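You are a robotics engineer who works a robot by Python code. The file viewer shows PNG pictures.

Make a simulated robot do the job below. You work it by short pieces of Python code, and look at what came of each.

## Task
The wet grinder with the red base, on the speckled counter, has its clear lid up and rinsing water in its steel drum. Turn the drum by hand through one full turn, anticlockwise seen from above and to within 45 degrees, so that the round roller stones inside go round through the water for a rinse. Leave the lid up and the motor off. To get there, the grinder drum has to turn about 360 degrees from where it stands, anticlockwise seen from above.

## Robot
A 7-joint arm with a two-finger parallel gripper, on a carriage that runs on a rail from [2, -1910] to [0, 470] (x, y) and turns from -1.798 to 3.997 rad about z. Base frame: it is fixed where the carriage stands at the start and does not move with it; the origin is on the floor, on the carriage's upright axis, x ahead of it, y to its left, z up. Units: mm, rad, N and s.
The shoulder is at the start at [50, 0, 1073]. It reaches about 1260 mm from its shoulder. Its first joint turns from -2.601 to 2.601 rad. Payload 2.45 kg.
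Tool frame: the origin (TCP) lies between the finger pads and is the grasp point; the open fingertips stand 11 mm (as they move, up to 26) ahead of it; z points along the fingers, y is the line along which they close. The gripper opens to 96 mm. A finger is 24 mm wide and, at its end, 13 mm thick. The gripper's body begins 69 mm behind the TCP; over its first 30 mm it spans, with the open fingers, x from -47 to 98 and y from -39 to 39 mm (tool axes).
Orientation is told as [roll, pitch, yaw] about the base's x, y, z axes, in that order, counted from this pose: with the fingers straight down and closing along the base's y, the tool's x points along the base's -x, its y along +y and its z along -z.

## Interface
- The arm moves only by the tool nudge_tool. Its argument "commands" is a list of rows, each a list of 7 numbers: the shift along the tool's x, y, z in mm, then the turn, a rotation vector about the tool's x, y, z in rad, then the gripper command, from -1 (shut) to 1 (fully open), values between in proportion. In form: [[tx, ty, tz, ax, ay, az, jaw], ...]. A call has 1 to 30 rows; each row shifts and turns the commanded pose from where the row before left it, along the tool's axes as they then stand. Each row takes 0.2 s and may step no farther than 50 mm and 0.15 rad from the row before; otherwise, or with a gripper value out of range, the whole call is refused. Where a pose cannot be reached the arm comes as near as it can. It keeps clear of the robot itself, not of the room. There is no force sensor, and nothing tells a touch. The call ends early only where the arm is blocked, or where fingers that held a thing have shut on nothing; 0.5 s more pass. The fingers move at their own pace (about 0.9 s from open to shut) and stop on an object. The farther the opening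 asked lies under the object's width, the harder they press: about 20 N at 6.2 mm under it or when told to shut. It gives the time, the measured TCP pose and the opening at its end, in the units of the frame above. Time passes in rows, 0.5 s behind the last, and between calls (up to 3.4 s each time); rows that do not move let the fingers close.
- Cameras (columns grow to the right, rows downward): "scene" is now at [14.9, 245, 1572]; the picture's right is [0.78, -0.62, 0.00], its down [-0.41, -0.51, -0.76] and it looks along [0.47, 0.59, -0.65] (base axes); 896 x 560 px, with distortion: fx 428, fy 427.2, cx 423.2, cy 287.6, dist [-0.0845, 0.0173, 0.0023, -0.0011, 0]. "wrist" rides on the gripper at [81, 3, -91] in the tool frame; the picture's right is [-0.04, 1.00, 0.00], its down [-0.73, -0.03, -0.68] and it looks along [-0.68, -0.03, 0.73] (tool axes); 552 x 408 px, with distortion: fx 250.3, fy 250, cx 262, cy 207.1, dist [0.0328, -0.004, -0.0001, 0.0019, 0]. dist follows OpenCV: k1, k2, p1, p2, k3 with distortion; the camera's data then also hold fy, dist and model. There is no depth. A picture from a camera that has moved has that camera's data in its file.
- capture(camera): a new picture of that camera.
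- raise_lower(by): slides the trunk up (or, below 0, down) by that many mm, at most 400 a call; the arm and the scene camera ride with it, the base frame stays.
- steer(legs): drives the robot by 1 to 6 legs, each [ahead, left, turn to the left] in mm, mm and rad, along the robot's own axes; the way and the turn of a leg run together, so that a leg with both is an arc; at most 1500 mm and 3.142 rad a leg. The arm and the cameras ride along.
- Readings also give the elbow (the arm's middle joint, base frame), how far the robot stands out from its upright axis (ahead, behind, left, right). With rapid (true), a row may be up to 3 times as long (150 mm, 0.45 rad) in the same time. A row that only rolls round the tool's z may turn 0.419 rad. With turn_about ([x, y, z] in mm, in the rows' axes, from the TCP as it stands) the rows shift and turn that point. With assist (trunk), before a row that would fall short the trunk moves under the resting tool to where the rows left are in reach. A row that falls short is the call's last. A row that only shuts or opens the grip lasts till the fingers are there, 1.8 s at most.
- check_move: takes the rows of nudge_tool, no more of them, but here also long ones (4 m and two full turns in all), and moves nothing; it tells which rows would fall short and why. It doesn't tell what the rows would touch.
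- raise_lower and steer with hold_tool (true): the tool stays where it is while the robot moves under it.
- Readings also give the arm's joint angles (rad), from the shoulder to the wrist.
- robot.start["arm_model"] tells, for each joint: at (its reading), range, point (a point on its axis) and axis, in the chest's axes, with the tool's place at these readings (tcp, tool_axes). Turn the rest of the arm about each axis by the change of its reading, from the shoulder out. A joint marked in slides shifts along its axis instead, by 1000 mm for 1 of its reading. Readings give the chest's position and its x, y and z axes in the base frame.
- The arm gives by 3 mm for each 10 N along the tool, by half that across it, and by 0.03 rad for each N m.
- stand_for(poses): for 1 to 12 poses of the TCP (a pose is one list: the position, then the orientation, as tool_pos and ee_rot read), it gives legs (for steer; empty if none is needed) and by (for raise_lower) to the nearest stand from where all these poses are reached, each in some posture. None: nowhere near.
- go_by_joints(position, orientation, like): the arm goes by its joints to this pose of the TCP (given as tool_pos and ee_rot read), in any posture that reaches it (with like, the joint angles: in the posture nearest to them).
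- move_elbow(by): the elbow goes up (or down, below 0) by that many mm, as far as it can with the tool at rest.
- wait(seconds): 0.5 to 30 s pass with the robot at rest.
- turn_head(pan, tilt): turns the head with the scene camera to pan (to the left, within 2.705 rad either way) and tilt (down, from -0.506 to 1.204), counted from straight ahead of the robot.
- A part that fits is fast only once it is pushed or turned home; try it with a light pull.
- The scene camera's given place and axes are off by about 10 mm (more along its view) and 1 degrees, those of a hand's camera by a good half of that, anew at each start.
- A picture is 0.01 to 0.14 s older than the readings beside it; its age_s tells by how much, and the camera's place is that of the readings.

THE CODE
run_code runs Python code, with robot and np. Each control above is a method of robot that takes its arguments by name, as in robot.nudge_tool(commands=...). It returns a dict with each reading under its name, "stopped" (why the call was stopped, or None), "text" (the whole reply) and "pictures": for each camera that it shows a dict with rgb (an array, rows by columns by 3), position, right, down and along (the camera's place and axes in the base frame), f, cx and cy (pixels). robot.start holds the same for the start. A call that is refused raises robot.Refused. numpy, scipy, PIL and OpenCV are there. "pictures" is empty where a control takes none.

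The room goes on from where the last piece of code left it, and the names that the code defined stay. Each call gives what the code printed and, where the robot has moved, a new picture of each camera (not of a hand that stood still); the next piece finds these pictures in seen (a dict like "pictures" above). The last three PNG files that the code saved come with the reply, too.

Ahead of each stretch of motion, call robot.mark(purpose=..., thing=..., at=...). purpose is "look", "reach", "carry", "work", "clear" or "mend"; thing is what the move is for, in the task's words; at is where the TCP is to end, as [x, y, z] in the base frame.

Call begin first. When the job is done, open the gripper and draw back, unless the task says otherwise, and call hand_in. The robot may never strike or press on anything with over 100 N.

Request:
begin()

```text
The code runs in /workdir/runs/start0.
time_s: 0.0
tool_pos: [1.3, 912.6, 1125.0]
ee_rot: [0.0, 0.0, 0.0]
grip_width: 96.2
joint angles: [-1.625, 1.857, 0.236, 0.258, 0.0, -1.857, 1.625]
elbow: [7.8, 813.7, 1314.9]
trunk travel left (down, up): [-578.0, 132.0]
robot x, y, heading: [-1.7, -0.1, 0.003]
stands out: [219.0, 219.0, 983.0, 2121.0]
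chest position: [-0.9, -0.4, 1072.1]
chest axes: [[1.0, 0.0, 0.0], [0.0, 1.0, 0.0], [0.0, 0.0, 1.0]]
head pan, tilt: [0.897, 0.709]
at 0 s; pictures: scene, wrist
```

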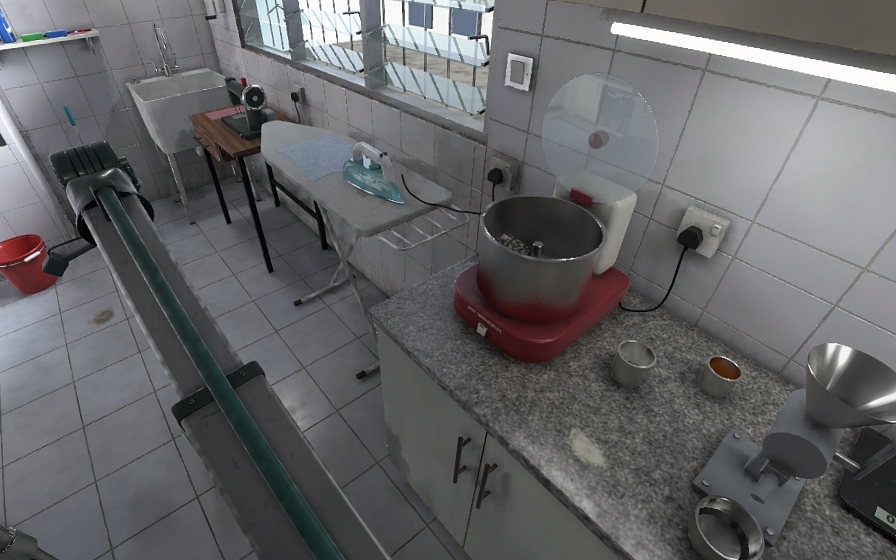

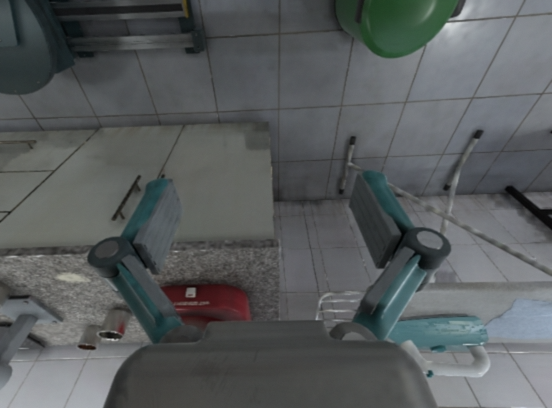

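```python
import json
s=robot.start
for k,v in s.items():
    if k!='pictures': print(k, v)
for c,p in s['pictures'].items():
    print(c,{k:v for k,v in p.items() if k!='rgb'})
from PIL import Image
im=Image.fromarray(s['pictures']['scene']['rgb'])
im.crop((420,50,720,380)).resize((1200,1320),Image.LANCZOS).save('a.png')
```

```text
stopped None
text time_s: 0.0
tool_pos: [1.3, 912.6, 1125.0]
ee_rot: [0.0, 0.0, 0.0]
grip_width: 96.2
joint angles: [-1.625, 1.857, 0.236, 0.258, 0.0, -1.857, 1.625]
elbow: [7.8, 813.7, 1314.9]
trunk travel left (down, up): [-578.0, 132.0]
robot x, y, heading: [-1.7, -0.1, 0.003]
stands out: [219.0, 219.0, 983.0, 2121.0]
chest position: [-0.9, -0.4, 1072.1]
chest axes: [[1.0, 0.0, 0.0], [0.0, 1.0, 0.0], [0.0, 0.0, 1.0]]
head pan, tilt: [0.897, 0.709]
time_s 0.0
tool_pos [1.3, 912.6, 1125.0]
ee_rot [0.0, 0.0, 0.0]
grip_width 96.2
joint angles [-1.625, 1.857, 0.236, 0.258, 0.0, -1.857, 1.625]
elbow [7.8, 813.7, 1314.9]
trunk travel left (down, up) [-578.0, 132.0]
robot x, y, heading [-1.7, -0.1, 0.003]
stands out [219.0, 219.0, 983.0, 2121.0]
chest position [-0.9, -0.4, 1072.1]
chest axes [[1.0, 0.0, 0.0], [0.0, 1.0, 0.0], [0.0, 0.0, 1.0]]
head pan, tilt [0.897, 0.709]
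arm_model {'at': [-1.62438, 1.85686, 0.23544, 0.25779, 0.0, -1.85686, 1.62438], 'range': [[-2.56563, 2.56563], [0.66323, 2.40855], [0.0, 0.29671], [0.0, 0.29671], [-2.86234, 2.86234], [-2.00713, 2.00713], [-3.00197, 3.00197]], 'point': [[50.0, 0.0, -130.0], [50.0, 0.0, 0.0], [20.4, 551.4, 162.3], [6.2, 817.5, 240.7], [6.2, 817.5, 240.7], [1.0, 913.3, 268.9], [1.0, 913.3, 203.9]], 'axis': [[0.0, 0.0, -1.0], [0.9986, 0.0535, 0.0], [-0.0514, 0.958, 0.2821], [-0.0514, 0.958, 0.2821], [-0.0514, 0.958, 0.2821], [0.9986, 0.0535, 0.0001], [0.0001, 0.0, -1.0]], 'slides': [False, False, True, True, False, False, False], 'tcp': [1.1, 913.3, 52.3], 'tool_axes': [[-1.0, 0.0, -0.0001], [0.0, 1.0, 0.0], [0.0001, 0.0, -1.0]]}
scene {'position': array([  14.9,  245. , 1572. ]), 'right': array([ 0.7815, -0.6239,  0.    ]), 'down': array([-0.4064, -0.509 , -0.7587]), 'along': array([ 0.4734,  0.5929, -0.6514]), 'f': 428.0, 'cx': 423.2, 'cy': 287.6, 'fy': 427.2, 'dist': array([-0.0845,  0.0173,  0.0023, -0.0011,  0.    ]), 'model': 'radial', 'age_s': 0.035}
wrist {'position': array([ -80.4,  916.2, 1216.5]), 'right': array([3.950e-02, 9.992e-01, 4.000e-04]), 'down': array([ 0.733 , -0.0292,  0.6795]), 'along': array([ 0.679 , -0.0266, -0.7336]), 'f': 250.3, 'cx': 262.0, 'cy': 207.1, 'fy': 250.0, 'dist': array([ 0.0328, -0.004 , -0.0001,  0.0019,  0.    ]), 'model': 'radial', 'age_s': 0.03}
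at 0 s; pictures: a.png
```

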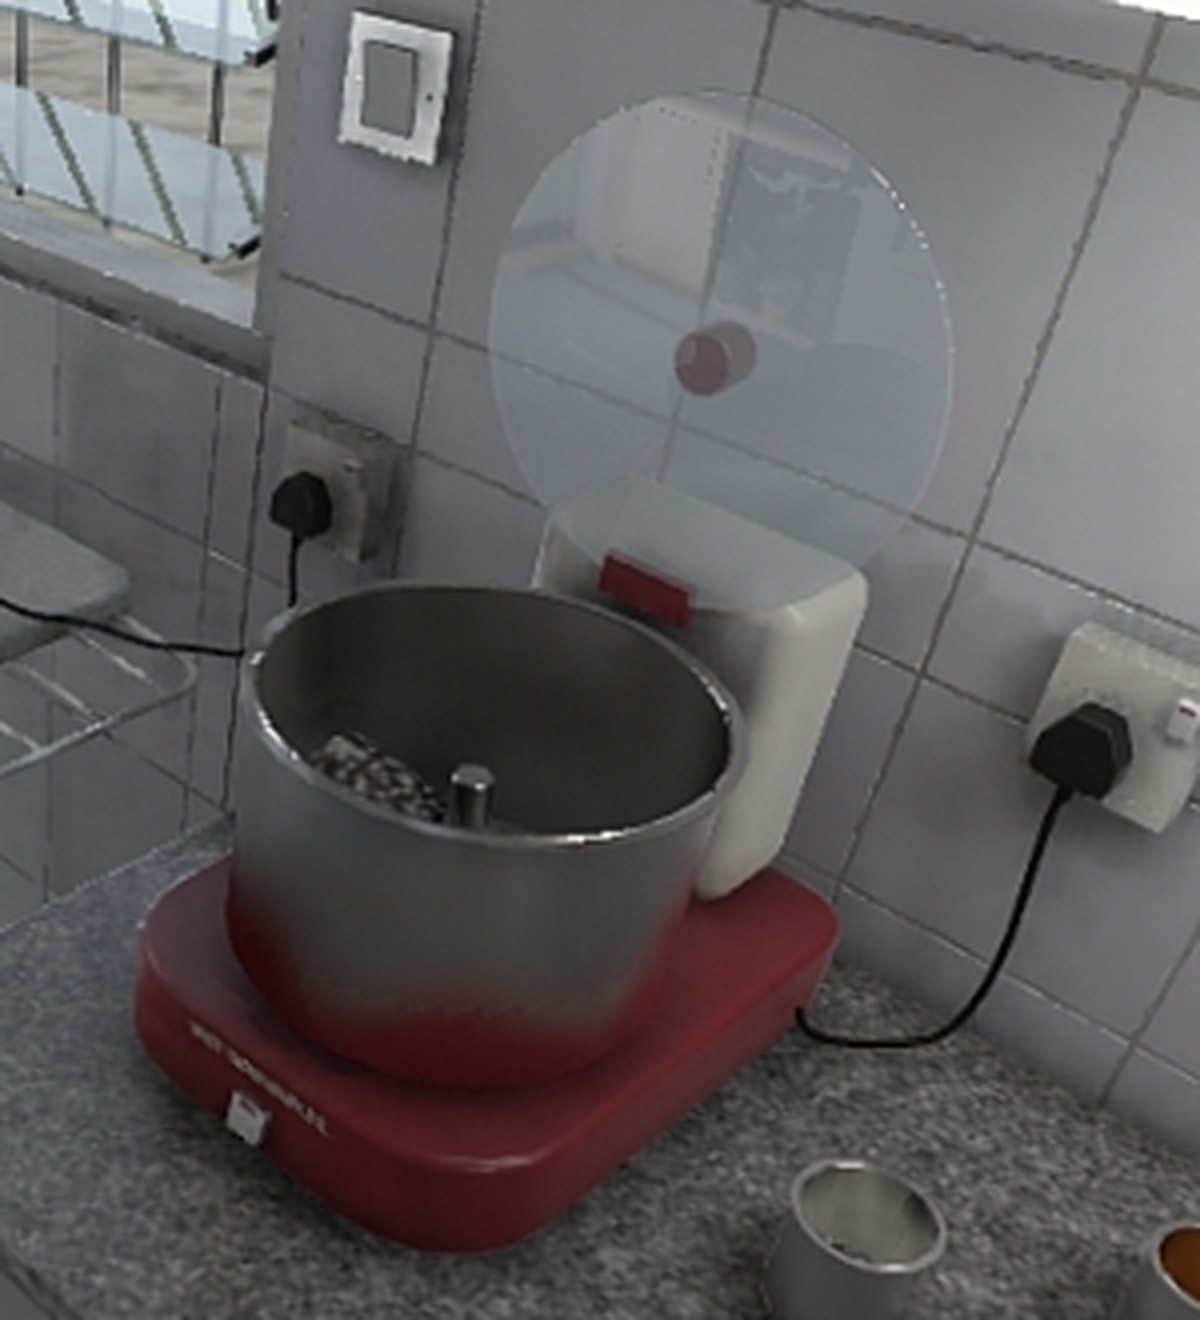

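```python
import cv2
from scipy.optimize import least_squares
from scipy.spatial.transform import Rotation as Rot
def K(p): return np.array([[p['f'],0,p['cx']],[0,p['fy'],p['cy']],[0,0,1.]])
def Rc(p): return np.array([p['right'],p['down'],p['along']])
def ray(p,uv):
    n=cv2.undistortPoints(np.array(uv,float).reshape(-1,1,2),K(p),np.array(p['dist'])).reshape(-1,2)
    d=np.c_[n,np.ones(len(n))]@Rc(p)
    return d/np.linalg.norm(d,axis=1)[:,None]
def proj(p,X):
    X=(np.array(X,float).reshape(-1,3)-p['position'])@Rc(p).T
    return cv2.projectPoints(X,np.zeros(3),np.zeros(3),K(p),np.array(p['dist']))[0].reshape(-1,2)
def tri(obs):
    A=np.zeros((3,3));b=np.zeros(3)
    for p,uv in obs:
        d=ray(p,uv)[0];M=np.eye(3)-np.outer(d,d);A+=M;b+=M@p['position']
    X=np.linalg.solve(A,b)
    return X,[np.round(proj(p,X)[0]-uv,1) for p,uv in obs]
def onz(p,uv,z):
    d=ray(p,uv);return p['position']+d*((z-p['position'][2])/d[:,2])[:,None]
S0=s['pictures']['scene'];W0=s['pictures']['wrist']
for n,a,b in [('switch',(482,329),(191,292)),('stain',(588,447),(70,277)),('corner',(369,310),(279,246)),('cup',(636,353),(110,335)),('cup2',(725,367),(87,346))]:
    print(n,tri([(S0,a),(W0,b)]))
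def crop(p,box,k,name):
    Image.fromarray(p['rgb']).crop(box).resize(((box[2]-box[0])*k,(box[3]-box[1])*k),Image.BICUBIC).save(name)
crop(W0,(40,220,320,360),5,'a.png')
crop(S0,(465,180,625,330),8,'b.png')
```

```text
switch (array([547.06407431, 694.61404642, 866.29971713]), [array([ 0.3, -2. ]), array([-0.8, -1.6])])
stain (array([509.08117737, 366.07770789, 834.76942903]), [array([ 0.4, -1.4]), array([-0.5, -0.9])])
corner (array([394.239129  , 936.11975209, 836.94959727]), [array([ 0.3, -1.7]), array([-0.9, -1.6])])
cup (array([715.90066926, 416.07849152, 908.64980111]), [array([ 0.2, -1.8]), array([-0.5, -1.2])])
cup2 (array([842.10707753, 274.85833445, 895.39907792]), [array([ 0.1, -1. ]), array([-0.2, -0.6])])
at 0 s; pictures: a.png, b.png
```

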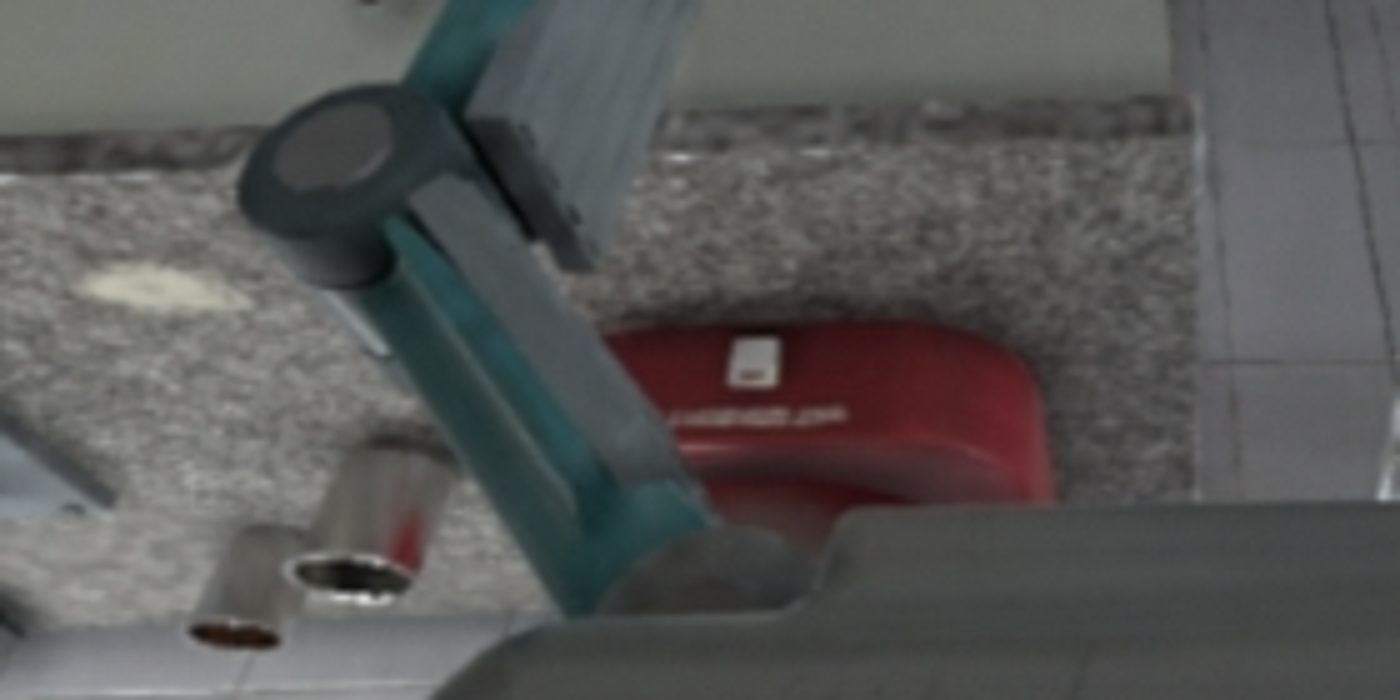

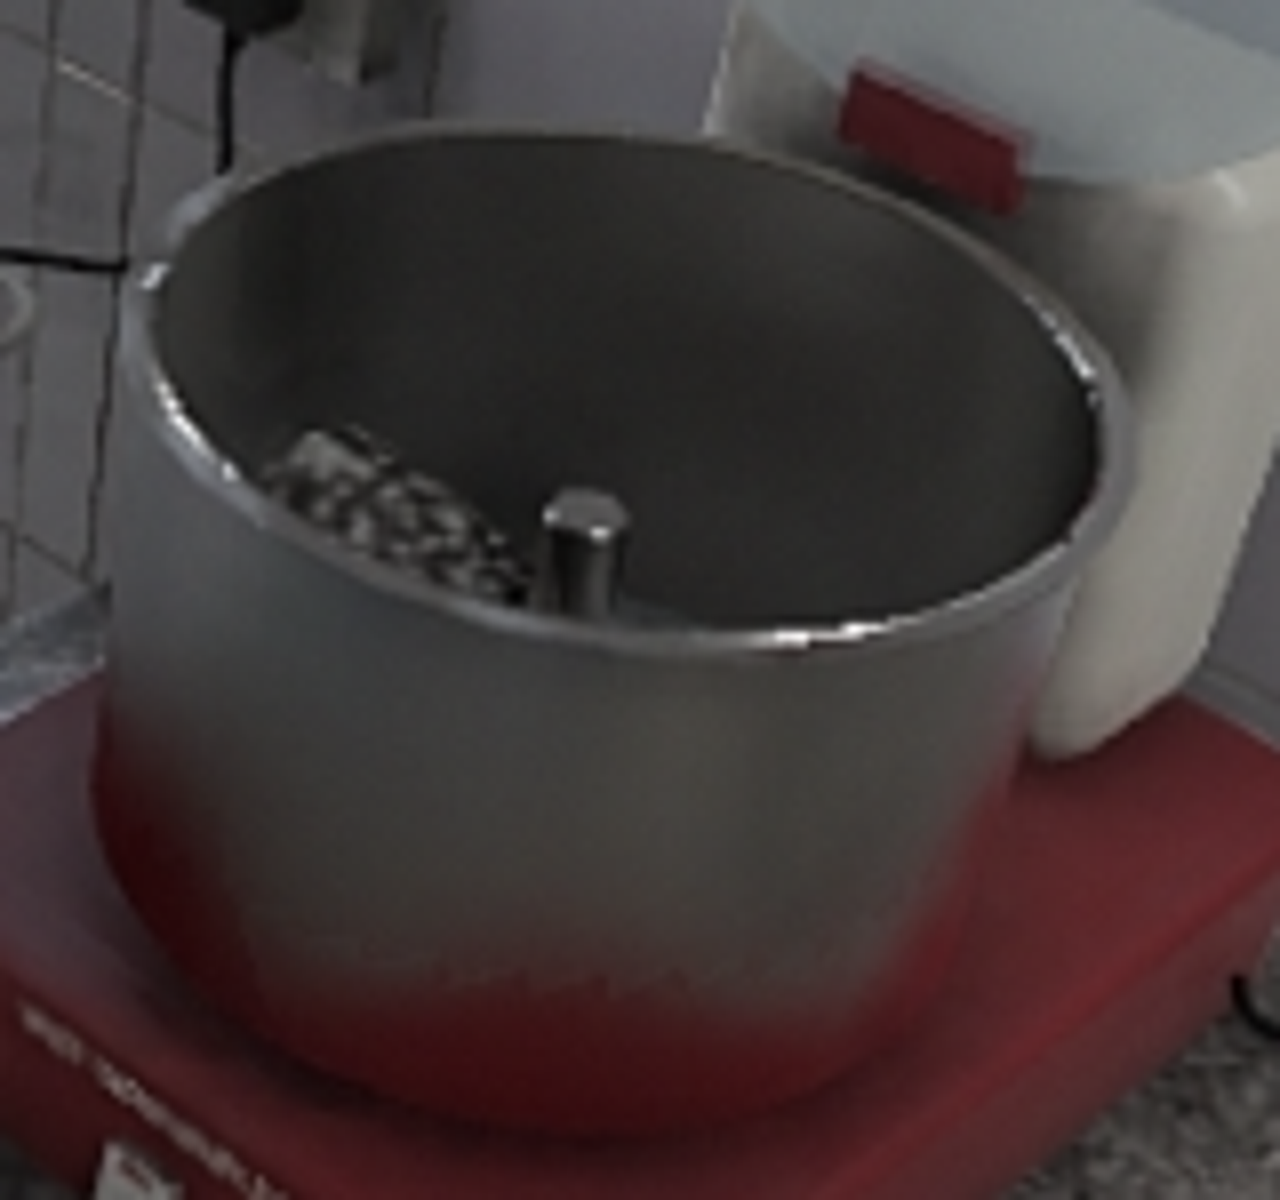

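```python
def uncrop(pts,box,k): return (np.array(pts,float)+0.5)/k-0.5+np.array(box[:2])
rim0=uncrop([(140,320),(152,275),(200,205),(300,152),(400,130),(500,123),(600,128),(700,142),(800,168),(900,207),(1000,270),(1075,350),(1115,440),(1095,520),(1050,565),(950,612),(850,634),(780,641),(650,640),(520,622),(400,585),(300,535),(225,475),(170,410)],(465,180),8)
def fitc(P):
    r=least_squares(lambda q:np.hypot(P[:,0]-q[0],P[:,1]-q[1])-q[2],[P[:,0].mean(),P[:,1].mean(),100]);return r.x,np.std(r.fun)
for z in (1020,1040,1060,1080,1100):
    print(z,fitc(onz(S0,rim0,z)))
bot0=uncrop([(95,800),(130,900),(200,990),(300,1060),(400,1105),(500,1130),(600,1138),(700,1125),(800,1090),(880,1035),(940,960)],(465,180),8)
for z in (890,900,910,920): print('bot',z,fitc(onz(S0,bot0,z)))
# wall, counter edges
print(onz(S0,[(369,310),(480,420),(620,555)],835))
print(onz(S0,[(665,310),(700,330),(790,380)],835))
def onx(p,uv,x):
    d=ray(p,uv);return p['position']+d*((x-p['position'][0])/d[:,0])[:,None]
def ony(p,uv,y):
    d=ray(p,uv);return p['position']+d*((y-p['position'][1])/d[:,1])[:,None]
print('hinge,knob,top,post',ony(S0,[(581,197),(595,141),(605,73),(538,244)],690))
print('base side', onz(S0,uncrop([(560,1145),(820,965)],(420,50),4),905))
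crop(S0,(480,0,896,140),3,'a.png')
```

```text
1020 (array([789.36303766, 753.51038308, 145.85270058]), np.float64(1.152413049057495))
1040 (array([761.30278268, 735.08609384, 140.56818245]), np.float64(1.1106589530771462))
1060 (array([733.24252769, 716.66180459, 135.28366431]), np.float64(1.0689048570967852))
1080 (array([705.1822727 , 698.23751535, 129.99914617]), np.float64(1.0271507611164423))
1100 (array([677.12201771, 679.81322611, 124.71462803]), np.float64(0.9853966651361165))
bot 890 (array([724.17612213, 711.47556315, 129.16186876]), np.float64(1.5851812723305))
bot 900 (array([713.776179  , 704.63574552, 127.26799972]), np.float64(1.5619381451701733))
bot 910 (array([703.37623585, 697.79592787, 125.37413067]), np.float64(1.5386950180099361))
bot 920 (array([692.97629271, 690.95611023, 123.48026163]), np.float64(1.5154518908496628))
[[391.32769535 933.049548   835.        ]
 [389.22237518 535.68714655 835.        ]
 [390.21556839 218.22774236 835.        ]]
[[980.50211592 461.34464907 835.        ]
 [982.66376755 368.3974162  835.        ]
 [994.00052519 160.67551287 835.        ]]
hinge,knob,top,post [[ 826.08662905  690.         1109.36770512]
 [ 825.99187126  690.         1240.72644412]
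 [ 802.27923601  690.         1378.40463469]
 [ 693.38240307  690.         1036.82298589]]
base side [[628.58126913 546.98536499 905.        ]
 [873.66107047 538.98703381 905.        ]]
at 0 s; pictures: a.png
```

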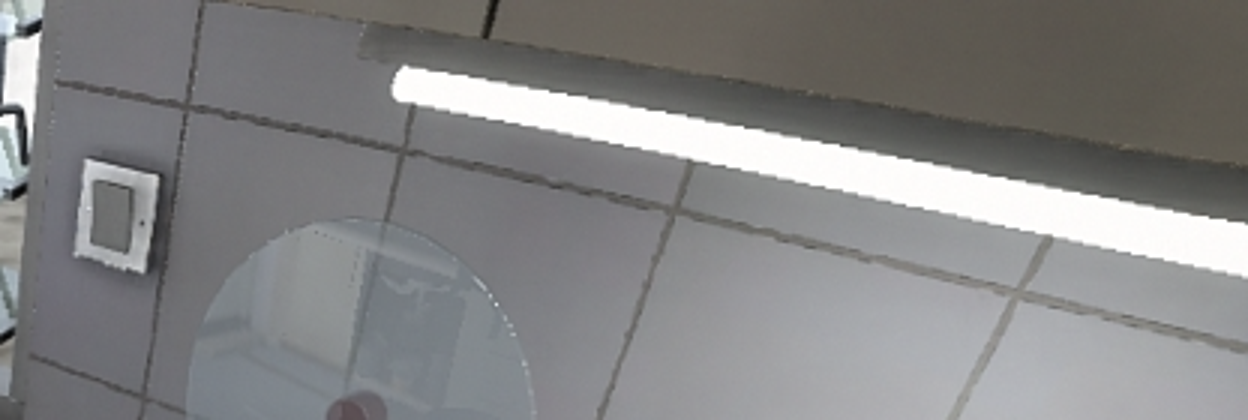

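```python
C=np.array([697,693.]);R=128;ZR=1086
def pose(th,z):
    t=np.radians(th);return [C[0]+R*np.cos(t),C[1]+R*np.sin(t),z,0,0,t-np.pi/2]
print(robot.stand_for(poses=[pose(t,z) for t in (80,125,170,215,260) for z in (1070,1135)]))
for x in (620,660,700): print(onx(S0,[(550,0),(700,23),(895,55)],x))
```

```text
{'stopped': None, 'text': 'legs: [[-0.3, 375.8, 0.0]]\nby: 0.0', 'legs': [[-0.3, 375.8, 0.0]], 'by': 0.0, 'pictures': {}}
[[ 620.          701.86441072 1503.66309983]
 [ 620.          479.35228249 1503.67788955]
 [ 620.          293.8128756  1504.86305365]]
[[ 660.          732.06533029 1499.14570434]
 [ 660.          494.84408765 1499.16147174]
 [ 660.          297.03963981 1500.42498084]]
[[ 700.          762.26624985 1494.62830886]
 [ 700.          510.33589281 1494.64505393]
 [ 700.          300.26640402 1495.98690804]]
at 0 s; pictures: scene, wrist
```

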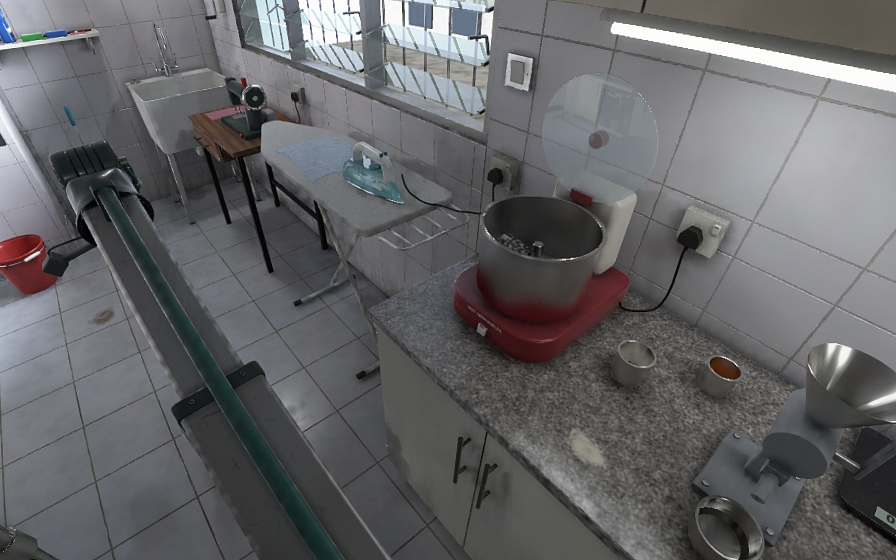

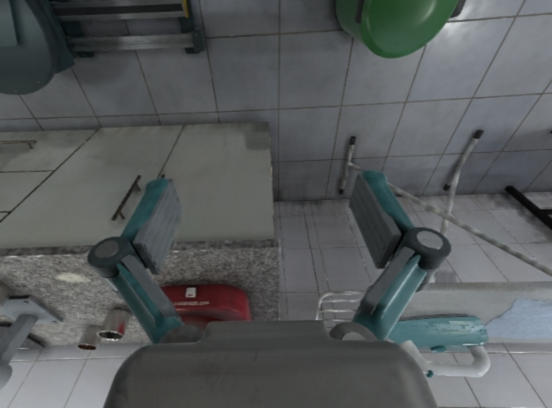

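```python
AM=s['arm_model'];q0=np.array(AM['at']);rng=np.array(AM['range'])
R0=np.diag([-1.,1,-1])
def Rtool(rpy): return Rot.from_euler('xyz',rpy).as_matrix()@R0
def fk(q):
    p=np.array(AM['tcp']);Rm=np.array(AM['tool_axes']).T
    for i in range(6,-1,-1):
        a=np.array(AM['axis'][i]);a=a/np.linalg.norm(a);d=q[i]-q0[i]
        if AM['slides'][i]: p=p+a*1000*d
        else:
            M=Rot.from_rotvec(a*d).as_matrix();o=np.array(AM['point'][i]);p=o+M@(p-o);Rm=M@Rm
    return p,Rm
def ik(ps,chest,qi):
    def f(q):
        p,Rm=fk(q);return np.r_[p+chest-ps[:3],300*Rot.from_matrix(Rm@Rtool(ps[3:]).T).as_rotvec(),100*(q[2]-q[3])]
    return least_squares(f,qi).x
np.set_printoptions(precision=3,suppress=True,linewidth=150)
for y in (220,300,376):
    print(y);q=q0.copy()
    q=ik(np.array([1,913,1125,0,0,0.]),np.array([0,y,1072.]),q);print('hold',q)
    for t in (80,125,170,215,260):
        for z in (1070,1125):
            q=ik(np.array(pose(t,z)),np.array([0,y,1072.]),q);print(t,z,q)
```

```text
220
hold [-1.641  1.941  0.143  0.143  0.    -1.941  1.642]
80 1070 [-0.73   1.805  0.232  0.232  0.    -1.805  0.905]
80 1125 [-0.73   1.863  0.239  0.239  0.    -1.863  0.905]
125 1070 [-0.789  1.829  0.191  0.191  0.    -1.829  0.178]
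125 1125 [-0.789  1.891  0.199  0.199  0.    -1.891  0.178]
170 1070 [-0.76   1.861  0.145  0.145  0.    -1.861 -0.636]
170 1125 [-0.76   1.93   0.154  0.154  0.    -1.93  -0.636]
215 1070 [-0.635  1.879  0.123  0.123  0.    -1.879 -1.547]
215 1125 [-0.635  1.952  0.133  0.133  0.    -1.952 -1.547]
260 1070 [-0.507  1.863  0.143  0.143  0.    -1.863 -2.46 ]
260 1125 [-0.507  1.932  0.152  0.152  0.    -1.932 -2.46 ]
300
hold [-1.651  1.984  0.106  0.106  0.    -1.984  1.651]
80 1070 [-0.66   1.819  0.207  0.207  0.    -1.819  0.834]
80 1125 [-0.66   1.879  0.214  0.214  0.    -1.879  0.834]
125 1070 [-0.715  1.846  0.165  0.165  0.    -1.846  0.104]
125 1125 [-0.715  1.912  0.173  0.173  0.    -1.912  0.104]
170 1070 [-0.673  1.883  0.12   0.12   0.    -1.883 -0.723]
170 1125 [-0.673  1.956  0.129  0.129  0.    -1.956 -0.723]
215 1070 [-0.532  1.9    0.102  0.102  0.    -1.9   -1.649]
215 1125 [-0.532  1.976  0.112  0.112  0.    -1.976 -1.649]
260 1070 [-0.404  1.877  0.126  0.126  0.    -1.877 -2.563]
260 1125 [-0.404  1.949  0.135  0.135  0.    -1.949 -2.563]
376
hold [-1.662  2.035  0.071  0.071  0.    -2.035  1.662]
80 1070 [-0.585  1.832  0.185  0.185  0.    -1.832  0.759]
80 1125 [-0.585  1.895  0.193  0.193  0.    -1.895  0.759]
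125 1070 [-0.634  1.864  0.142  0.142  0.    -1.864  0.023]
125 1125 [-0.634  1.933  0.151  0.151  0.    -1.933  0.023]
170 1070 [-0.577  1.903  0.099  0.099  0.    -1.903 -0.819]
170 1125 [-0.577  1.98   0.109  0.109  0.    -1.98  -0.819]
215 1070 [-0.422  1.917  0.086  0.086  0.    -1.917 -1.76 ]
215 1125 [-0.422  1.997  0.096  0.096  0.    -1.997 -1.76 ]
260 1070 [-0.297  1.888  0.114  0.114  0.    -1.888 -2.671]
260 1125 [-0.297  1.962  0.123  0.123  0.    -1.962 -2.671]
at 0 s; pictures: none, as the robot has not moved
```

```python
robot.mark(purpose="reach",thing="grinder drum",at=pose(80,1070)[:3])
r=robot.steer(legs=[[0,240,0]],hold_tool=True)
print(r['text'])
```

```text
time_s: 5.3
tool_pos: [1.3, 912.5, 1124.7]
ee_rot: [0.0, 0.0, 0.0]
grip_width: 96.2
joint angles: [-1.644, 1.95, 0.122, 0.143, 0.0, -1.95, 1.644]
elbow: [11.7, 821.0, 1304.7]
trunk travel left (down, up): [-578.0, 132.0]
robot x, y, heading: [0.8, 240.3, 0.001]
stands out: [218.0, 218.0, 743.0, 2360.0]
chest position: [0.0, 239.3, 1073.9]
chest axes: [[1.0, 0.0, 0.0], [0.0, 1.0, -0.0004], [0.0, 0.0004, 1.0]]
head pan, tilt: [0.897, 0.709]
at 5 s; pictures: scene, wrist
```

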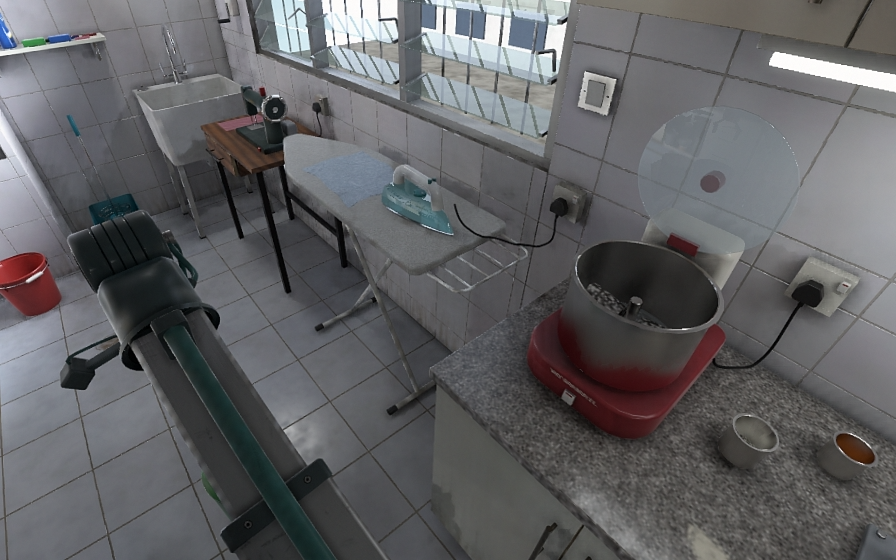

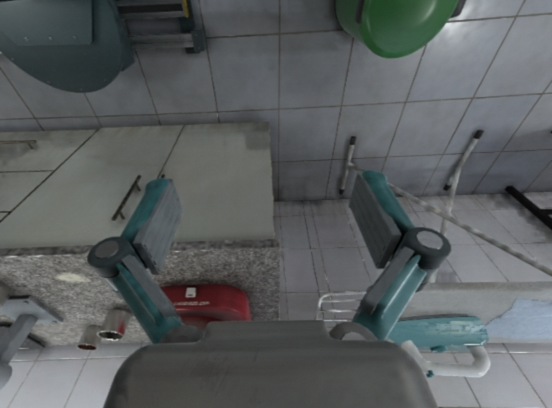

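```python
S1=seen['scene'];W1=seen['wrist']
print({k:v for k,v in S1.items() if k!='rgb'})
crop(S1,(555,215,745,400),7,'a.png')
crop(S1,(620,90,820,280),6,'b.png')
```

```text
{'position': array([  14.9,  485.1, 1571.9]), 'right': array([ 0.781, -0.624,  0.   ]), 'down': array([-0.406, -0.509, -0.759]), 'along': array([ 0.473,  0.593, -0.652]), 'f': 428.0, 'cx': 423.2, 'cy': 287.6, 'fy': 427.2, 'dist': array([-0.085,  0.017,  0.002, -0.001,  0.   ]), 'model': 'radial', 'age_s': 0.053}
at 5 s; pictures: a.png, b.png
```

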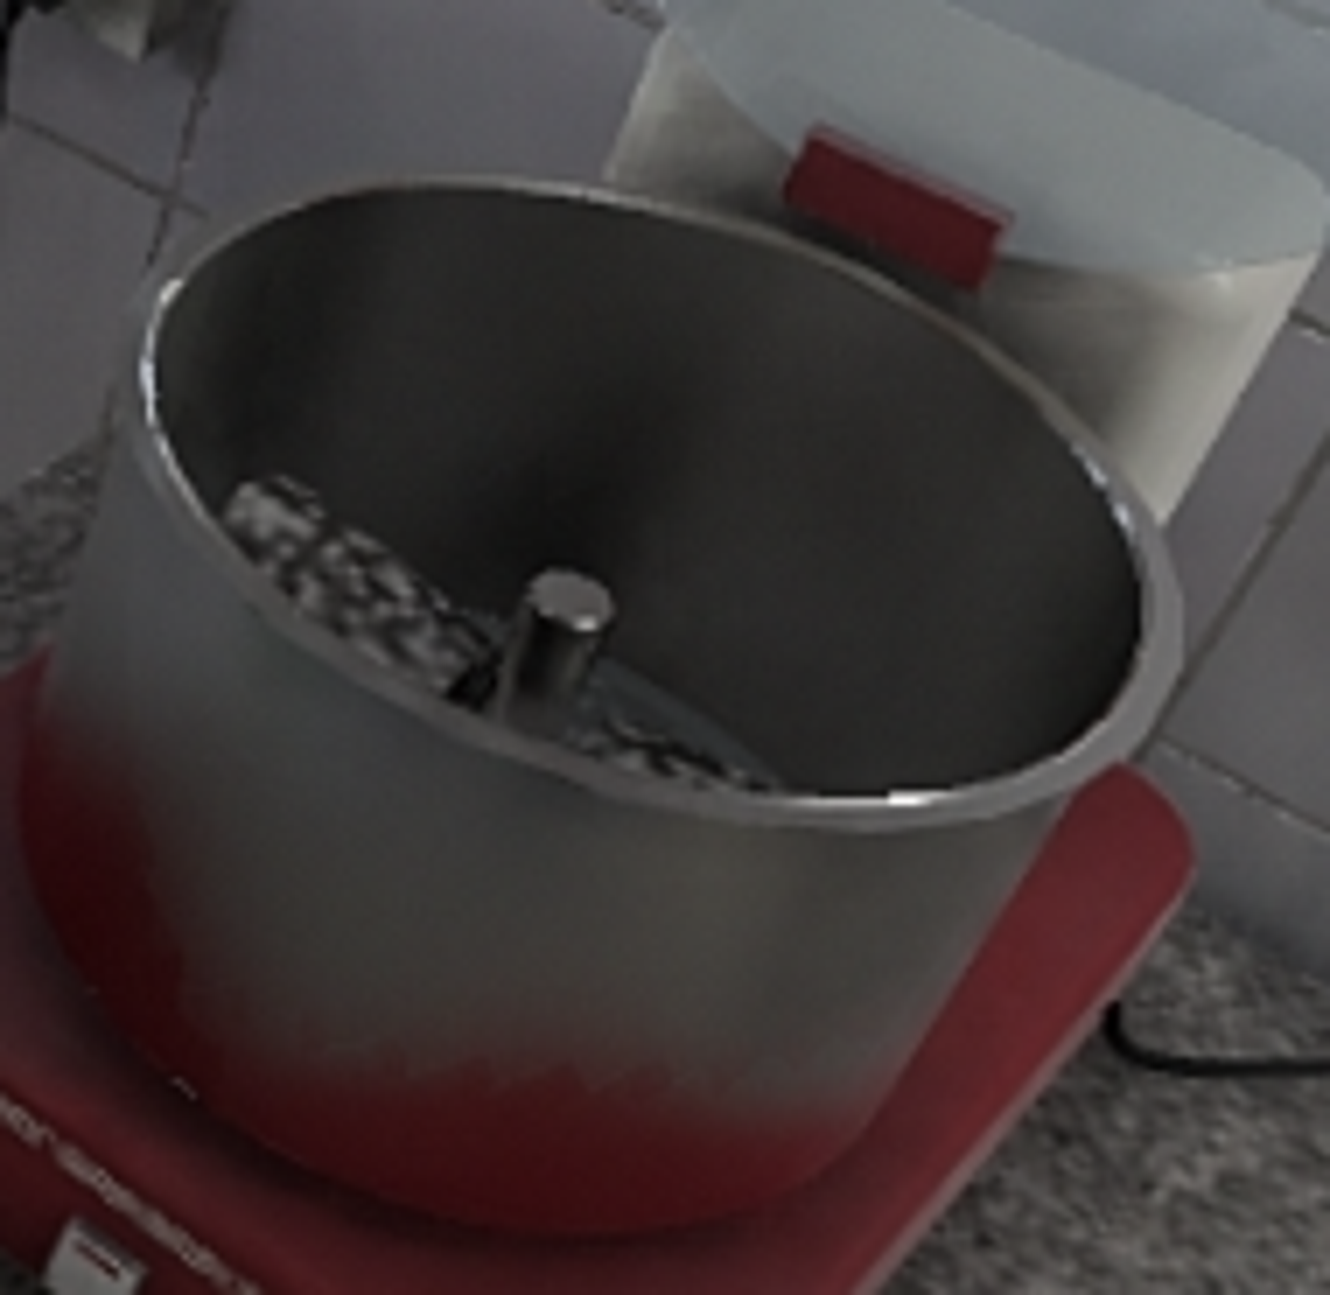

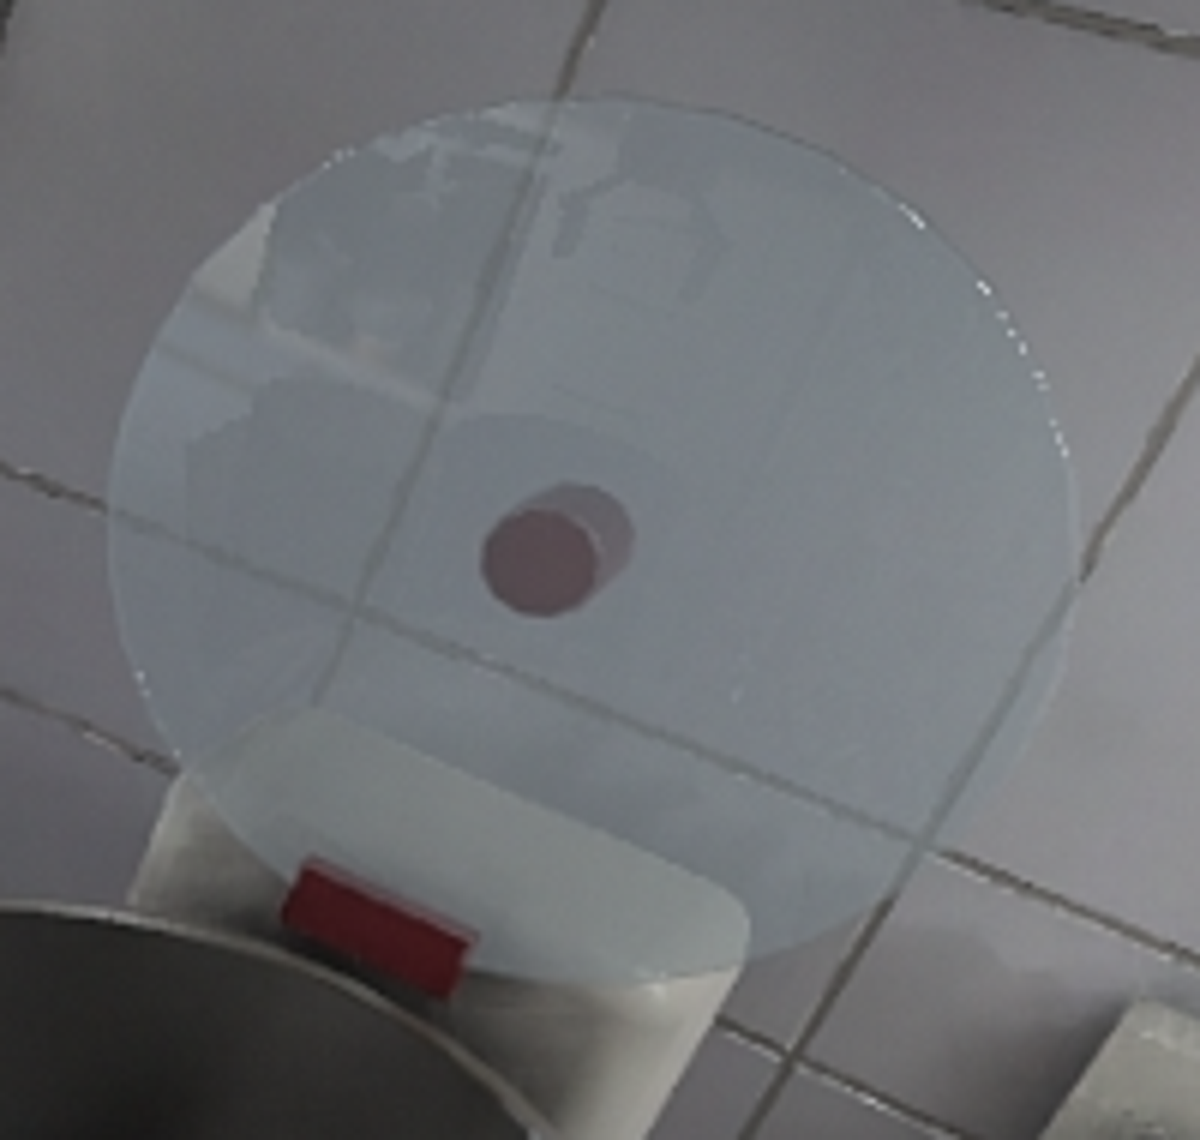

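```python
rim1=uncrop([(147,370),(168,292),(230,232),(320,194),(420,183),(520,187),(620,200),(720,222),(820,255),(920,305),(1020,378),(1100,470),(1150,560),(1162,630),(1135,710),(1070,768),(980,800),(880,812),(760,808),(640,790),(520,752),(400,700),(300,635),(220,550),(165,455)],(555,215),7)
def fitrim(views,x0=(697,693,1086,128)):
    def f(q):
        return np.concatenate([np.hypot(*(onz(p,uv,q[2])[:,:2]-q[:2]).T)-q[3] for p,uv in views])
    r=least_squares(f,x0);return r.x,np.std(r.fun)
print(fitrim([(S0,rim0),(S1,rim1)]))
u0=lambda a:uncrop(a,(465,180),8);u1=lambda a:uncrop(a,(555,215),7)
print('post',tri([(S0,u0((586,510))),(S1,u1((570,597)))]))
print('hingeL',tri([(S0,u0((858,65))),(S1,u1((812,130)))]))
print('hingeR',tri([(S0,u0((1012,217))),(S1,u1((978,292)))]))
print('knob',tri([(S0,uncrop((701,364),(420,50),4)),(S1,uncrop((539,563),(620,90),6))]))
print('switch',tri([(S0,(481.5,329)),(S1,(568,397.5))]),tri([(S0,(481.5,329)),(S1,(568,397.5)),(W0,(190.5,292))]))
print('stone',tri([(S0,u0((320,445))),(S1,u1((258,500)))]))
lid1=uncrop([(108,520),(150,350),(270,205),(430,120),(620,97),(800,150),(920,222),(1020,345),(1080,530),(1040,720),(890,895),(650,980),(180,760)],(620,90),6)
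lid0=uncrop([(490,310),(520,200),(600,120),(710,88),(820,125),(900,205),(950,330),(935,470),(850,570),(750,610),(530,480)],(420,50),4)
def f(q):
    n=np.array([np.cos(q[4])*np.cos(q[5]),np.cos(q[4])*np.sin(q[5]),-np.sin(q[4])]);o=[]
    for p,uv in((S0,lid0),(S1,lid1)):
        d=ray(p,uv);X=p['position']+d*(((q[:3]-p['position'])@n)/(d@n))[:,None];o.append(np.linalg.norm(X-q[:3],axis=1)-q[3])
    return np.concatenate(o)
r=least_squares(f,[830,690,1240,135,0,0]);print('lid',r.x,np.std(r.fun))
print('cupboard',tri([(S0,(642,12.5)),(S1,(846,46))]))
```

```text
(array([ 691.508,  688.444, 1090.563,  127.163]), np.float64(1.4363104073448454))
post (array([ 695.292,  691.774, 1037.704]), [array([ 0.2, -0.3]), array([-0.2,  0.4])])
hingeL (array([ 832.714,  721.959, 1117.839]), [array([ 0.1, -0.2]), array([-0.1,  0.3])])
hingeR (array([ 833.445,  663.552, 1094.547]), [array([ 0.2, -0.2]), array([-0.1,  0.3])])
knob (array([ 830.134,  692.651, 1240.273]), [array([ 0.1, -0.2]), array([-0.1,  0.3])])
switch (array([536.968, 686.97 , 873.32 ]), [array([ 0.3, -0.3]), array([-0.3,  0.4])]) (array([544.685, 692.474, 866.932]), [array([ 0.7, -1.2]), array([-0.8, -1.6]), array([-1.3, -1.8])])
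stone (array([ 689.315,  782.039, 1014.596]), [array([ 0.3, -0.4]), array([-0.3,  0.5])])
lid [ 823.884  691.35  1241.496  133.387   -0.051    0.019] 0.766409921573973
cupboard (array([ 670.168,  580.354, 1499.658]), [array([ 0.1, -0.3]), array([-0.2,  0.5])])
at 5 s; pictures: none, as the robot has not moved
```

```python
C=np.array([694,690.]);R=127.5;ZR=1089
def jaw(w): return float(np.clip(w/48-1,-1,1))
def rows_from(cur,path):
    # path: list of (pose6, jaw)
    p=np.array(cur[:3],float);M=Rtool(cur[3:]);rows=[]
    for ps,j in path:
        p2=np.array(ps[:3],float);M2=Rtool(ps[3:])
        rows.append([*map(float,M.T@(p2-p)),*map(float,Rot.from_matrix(M.T@M2).as_rotvec()),float(j)]);p,M=p2,M2
    return rows
def ease(n,a=0.25):
    t=np.linspace(0,1,1001);v=np.clip(np.minimum(t,1-t)/a,0,1);c=np.cumsum(v);c=(c-c[0])/(c[-1]-c[0])
    return np.interp(np.arange(1,n+1)/n,t,c)
cur=np.array([1.3,912.5,1124.7,0,0,0])
hov=np.array(pose(80,1145))
mid=cur+(hov-cur)*0.78; mid[2]=1145; mid[5]=hov[5]
path=[(cur+(mid-cur)*u,jaw(96-(96-50)*u)) for u in ease(17)]
rows=rows_from(cur,path)
print(mid,np.abs(np.array(rows)).max(0))
c=robot.check_move(commands=rows);print(c['text'])
robot.mark(purpose="reach",thing="grinder drum rim",at=pose(80,1075)[:3])
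r=robot.nudge_tool(commands=rows);print(r['text']);cmd=mid.copy()
```

```text
[ 558.875  836.889 1145.       0.       0.      -0.175] [44.128  4.764  1.592  0.     0.     0.014  0.991]
every row is in reach
time_s: 9.1
tool_pos: [558.5, 836.7, 1147.2]
ee_rot: [0.004, 0.004, -0.175]
grip_width: 49.8
joint angles: [-0.866, 1.923, 0.18, 0.197, 0.003, -1.925, 1.042]
elbow: [499.5, 765.2, 1326.6]
joints allow a turn about the tool's z of: [1.92, -4.014]
trunk travel left (down, up): [-578.0, 132.0]
robot x, y, heading: [0.8, 240.3, 0.001]
stands out: [611.0, 219.0, 650.0, 2360.0]
chest position: [0.0, 238.9, 1073.9]
chest axes: [[1.0, 0.0, 0.0], [0.0, 1.0, 0.0], [0.0, 0.0, 1.0]]
head pan, tilt: [0.897, 0.709]
at 9 s; pictures: scene, wrist
```

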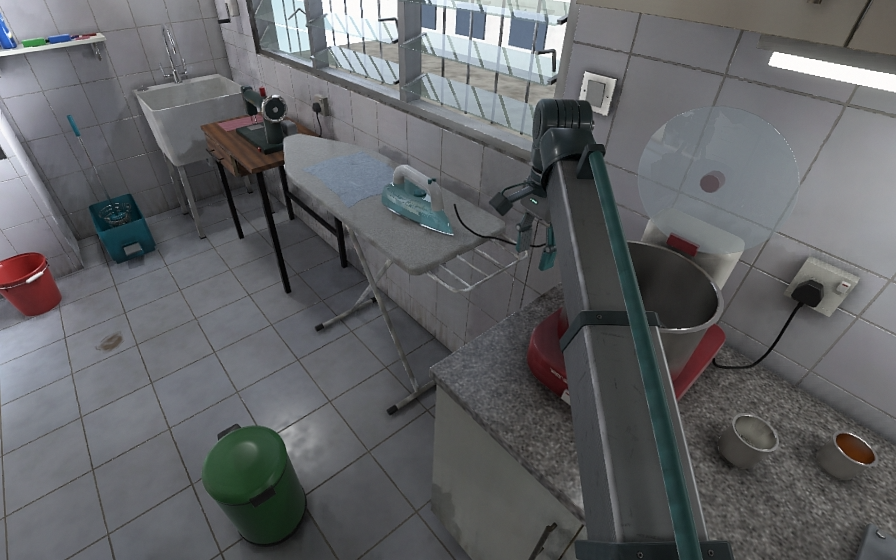

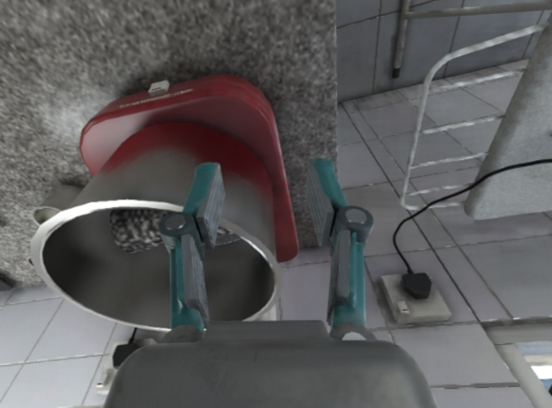

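```python
S2=seen['scene'];W2=seen['wrist']
print({k:v for k,v in W2.items() if k!='rgb'})
from PIL import ImageDraw
def overlay(p,box,k,name,X):
    im=Image.fromarray(p['rgb']).crop(box).resize(((box[2]-box[0])*k,(box[3]-box[1])*k),Image.BICUBIC);d=ImageDraw.Draw(im)
    for u in (proj(p,X)-box[:2]+0.5)*k-0.5: d.ellipse([u[0]-2,u[1]-2,u[0]+2,u[1]+2],fill=(0,255,0))
    im.save(name)
def circ(c,r,z,n=72):
    t=np.linspace(0,2*np.pi,n,endpoint=False);return np.c_[c[0]+r*np.cos(t),c[1]+r*np.sin(t),np.full(n,z)]
overlay(W2,(20,180,300,350),5,'a.png',circ(C,R,ZR))
```

```text
{'position': array([ 479.6,  855. , 1235.3]), 'right': array([0.213, 0.977, 0.001]), 'down': array([ 0.718, -0.157,  0.678]), 'along': array([ 0.662, -0.144, -0.735]), 'f': 250.3, 'cx': 262.0, 'cy': 207.1, 'fy': 250.0, 'dist': array([ 0.033, -0.004, -0.   ,  0.002,  0.   ]), 'model': 'radial', 'age_s': 0.038}
at 9 s; pictures: a.png
```

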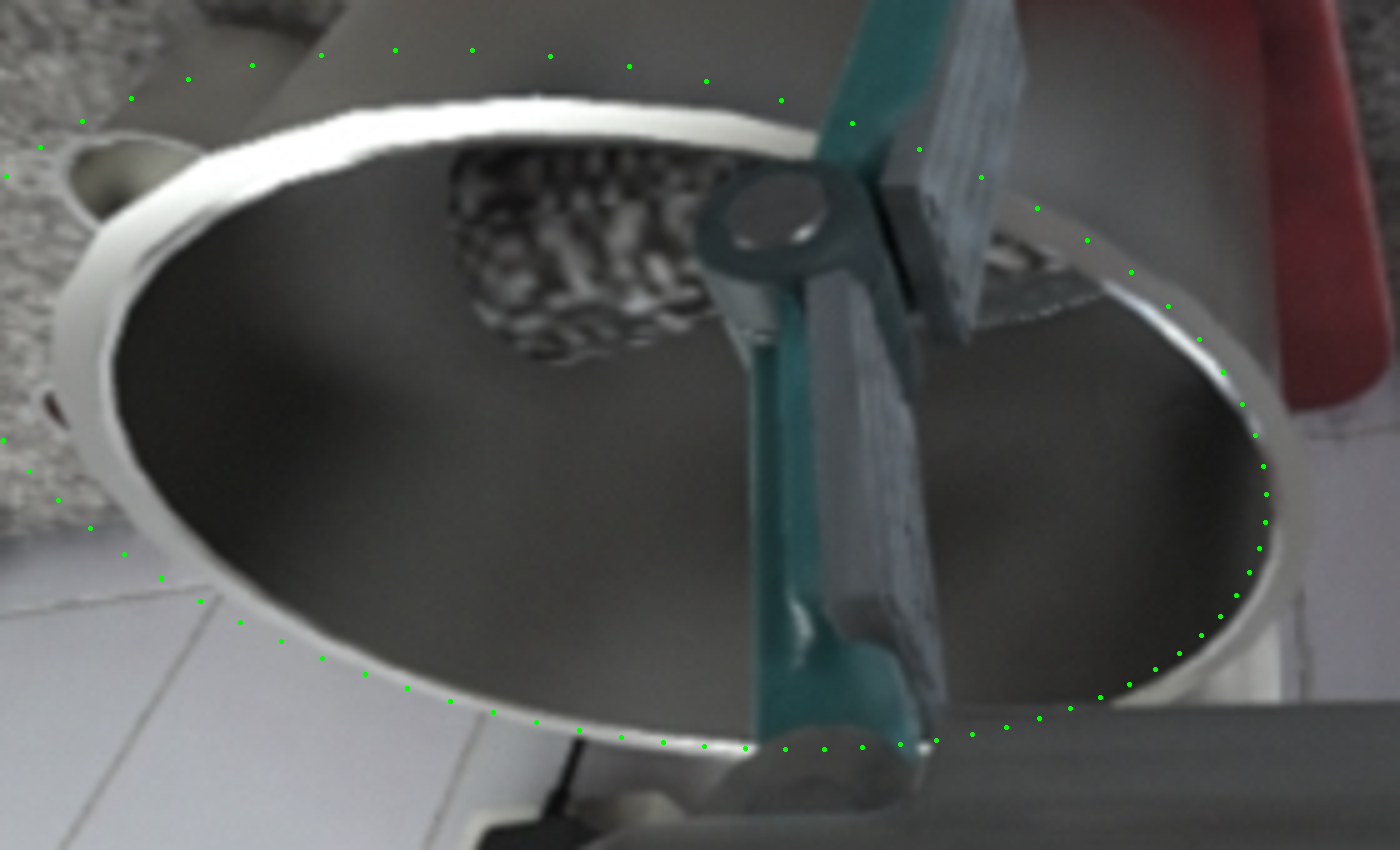

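```python
u2=lambda a:uncrop(a,(20,180),5)
in2=u2([(113,370),(135,290),(220,218),(330,170),(440,145),(560,134),(680,140),(790,157),(1030,232),(1110,290),(1190,358),(1250,430),(1275,520),(1250,600),(1190,660),(1130,695),(730,741),(620,730),(500,702),(400,667),(300,618),(220,562),(150,480)])
out2=u2([(52,350),(75,270),(110,215),(210,153),(350,113),(540,96),(700,106),(800,128),(1030,203),(1130,255),(1220,325),(1290,420),(1311,510),(1290,600),(1230,660),(730,757),(620,746),(500,721),(400,689),(300,644),(200,580),(120,500),(70,420)])
for z in (1070,1075,1080,1085,1090):
    print(z,fitc(onz(W2,in2,z)),fitc(onz(W2,out2,z)),fitc(onz(S1,rim1,z))[0],fitc(onz(S0,rim0,z))[0])
crop(W2,(150,145,390,345),6,'a.png')
crop(W1,(80,160,460,345),4,'b.png')
crop(S2,(480,170,600,290),9,'c.png')
```

```text
1070 (array([734.087, 678.498, 134.172]), np.float64(1.424501878757409)) (array([735.554, 677.61 , 144.929]), np.float64(1.4887221798144)) [721.537 697.084 132.519] [719.212 707.45  132.641]
1075 (array([726.39 , 683.837, 130.114]), np.float64(1.3814134976697554)) (array([727.812, 682.976, 140.545]), np.float64(1.4436912608847523)) [714.497 694.972 131.199] [712.197 702.844 131.32 ]
1080 (array([718.692, 689.176, 126.055]), np.float64(1.3383251165821102)) (array([720.07 , 688.342, 136.161]), np.float64(1.398660341955094)) [707.457 692.86  129.879] [705.182 698.238 129.999]
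1085 (array([710.994, 694.515, 121.997]), np.float64(1.2952367354944787)) (array([712.328, 693.707, 131.778]), np.float64(1.353629423025451)) [700.418 690.748 128.558] [698.167 693.631 128.678]
1090 (array([703.296, 699.854, 117.938]), np.float64(1.2521483544068321)) (array([704.586, 699.073, 127.394]), np.float64(1.308598504095775)) [693.378 688.636 127.238] [691.152 689.025 127.357]
at 9 s; pictures: a.png, b.png, c.png
```

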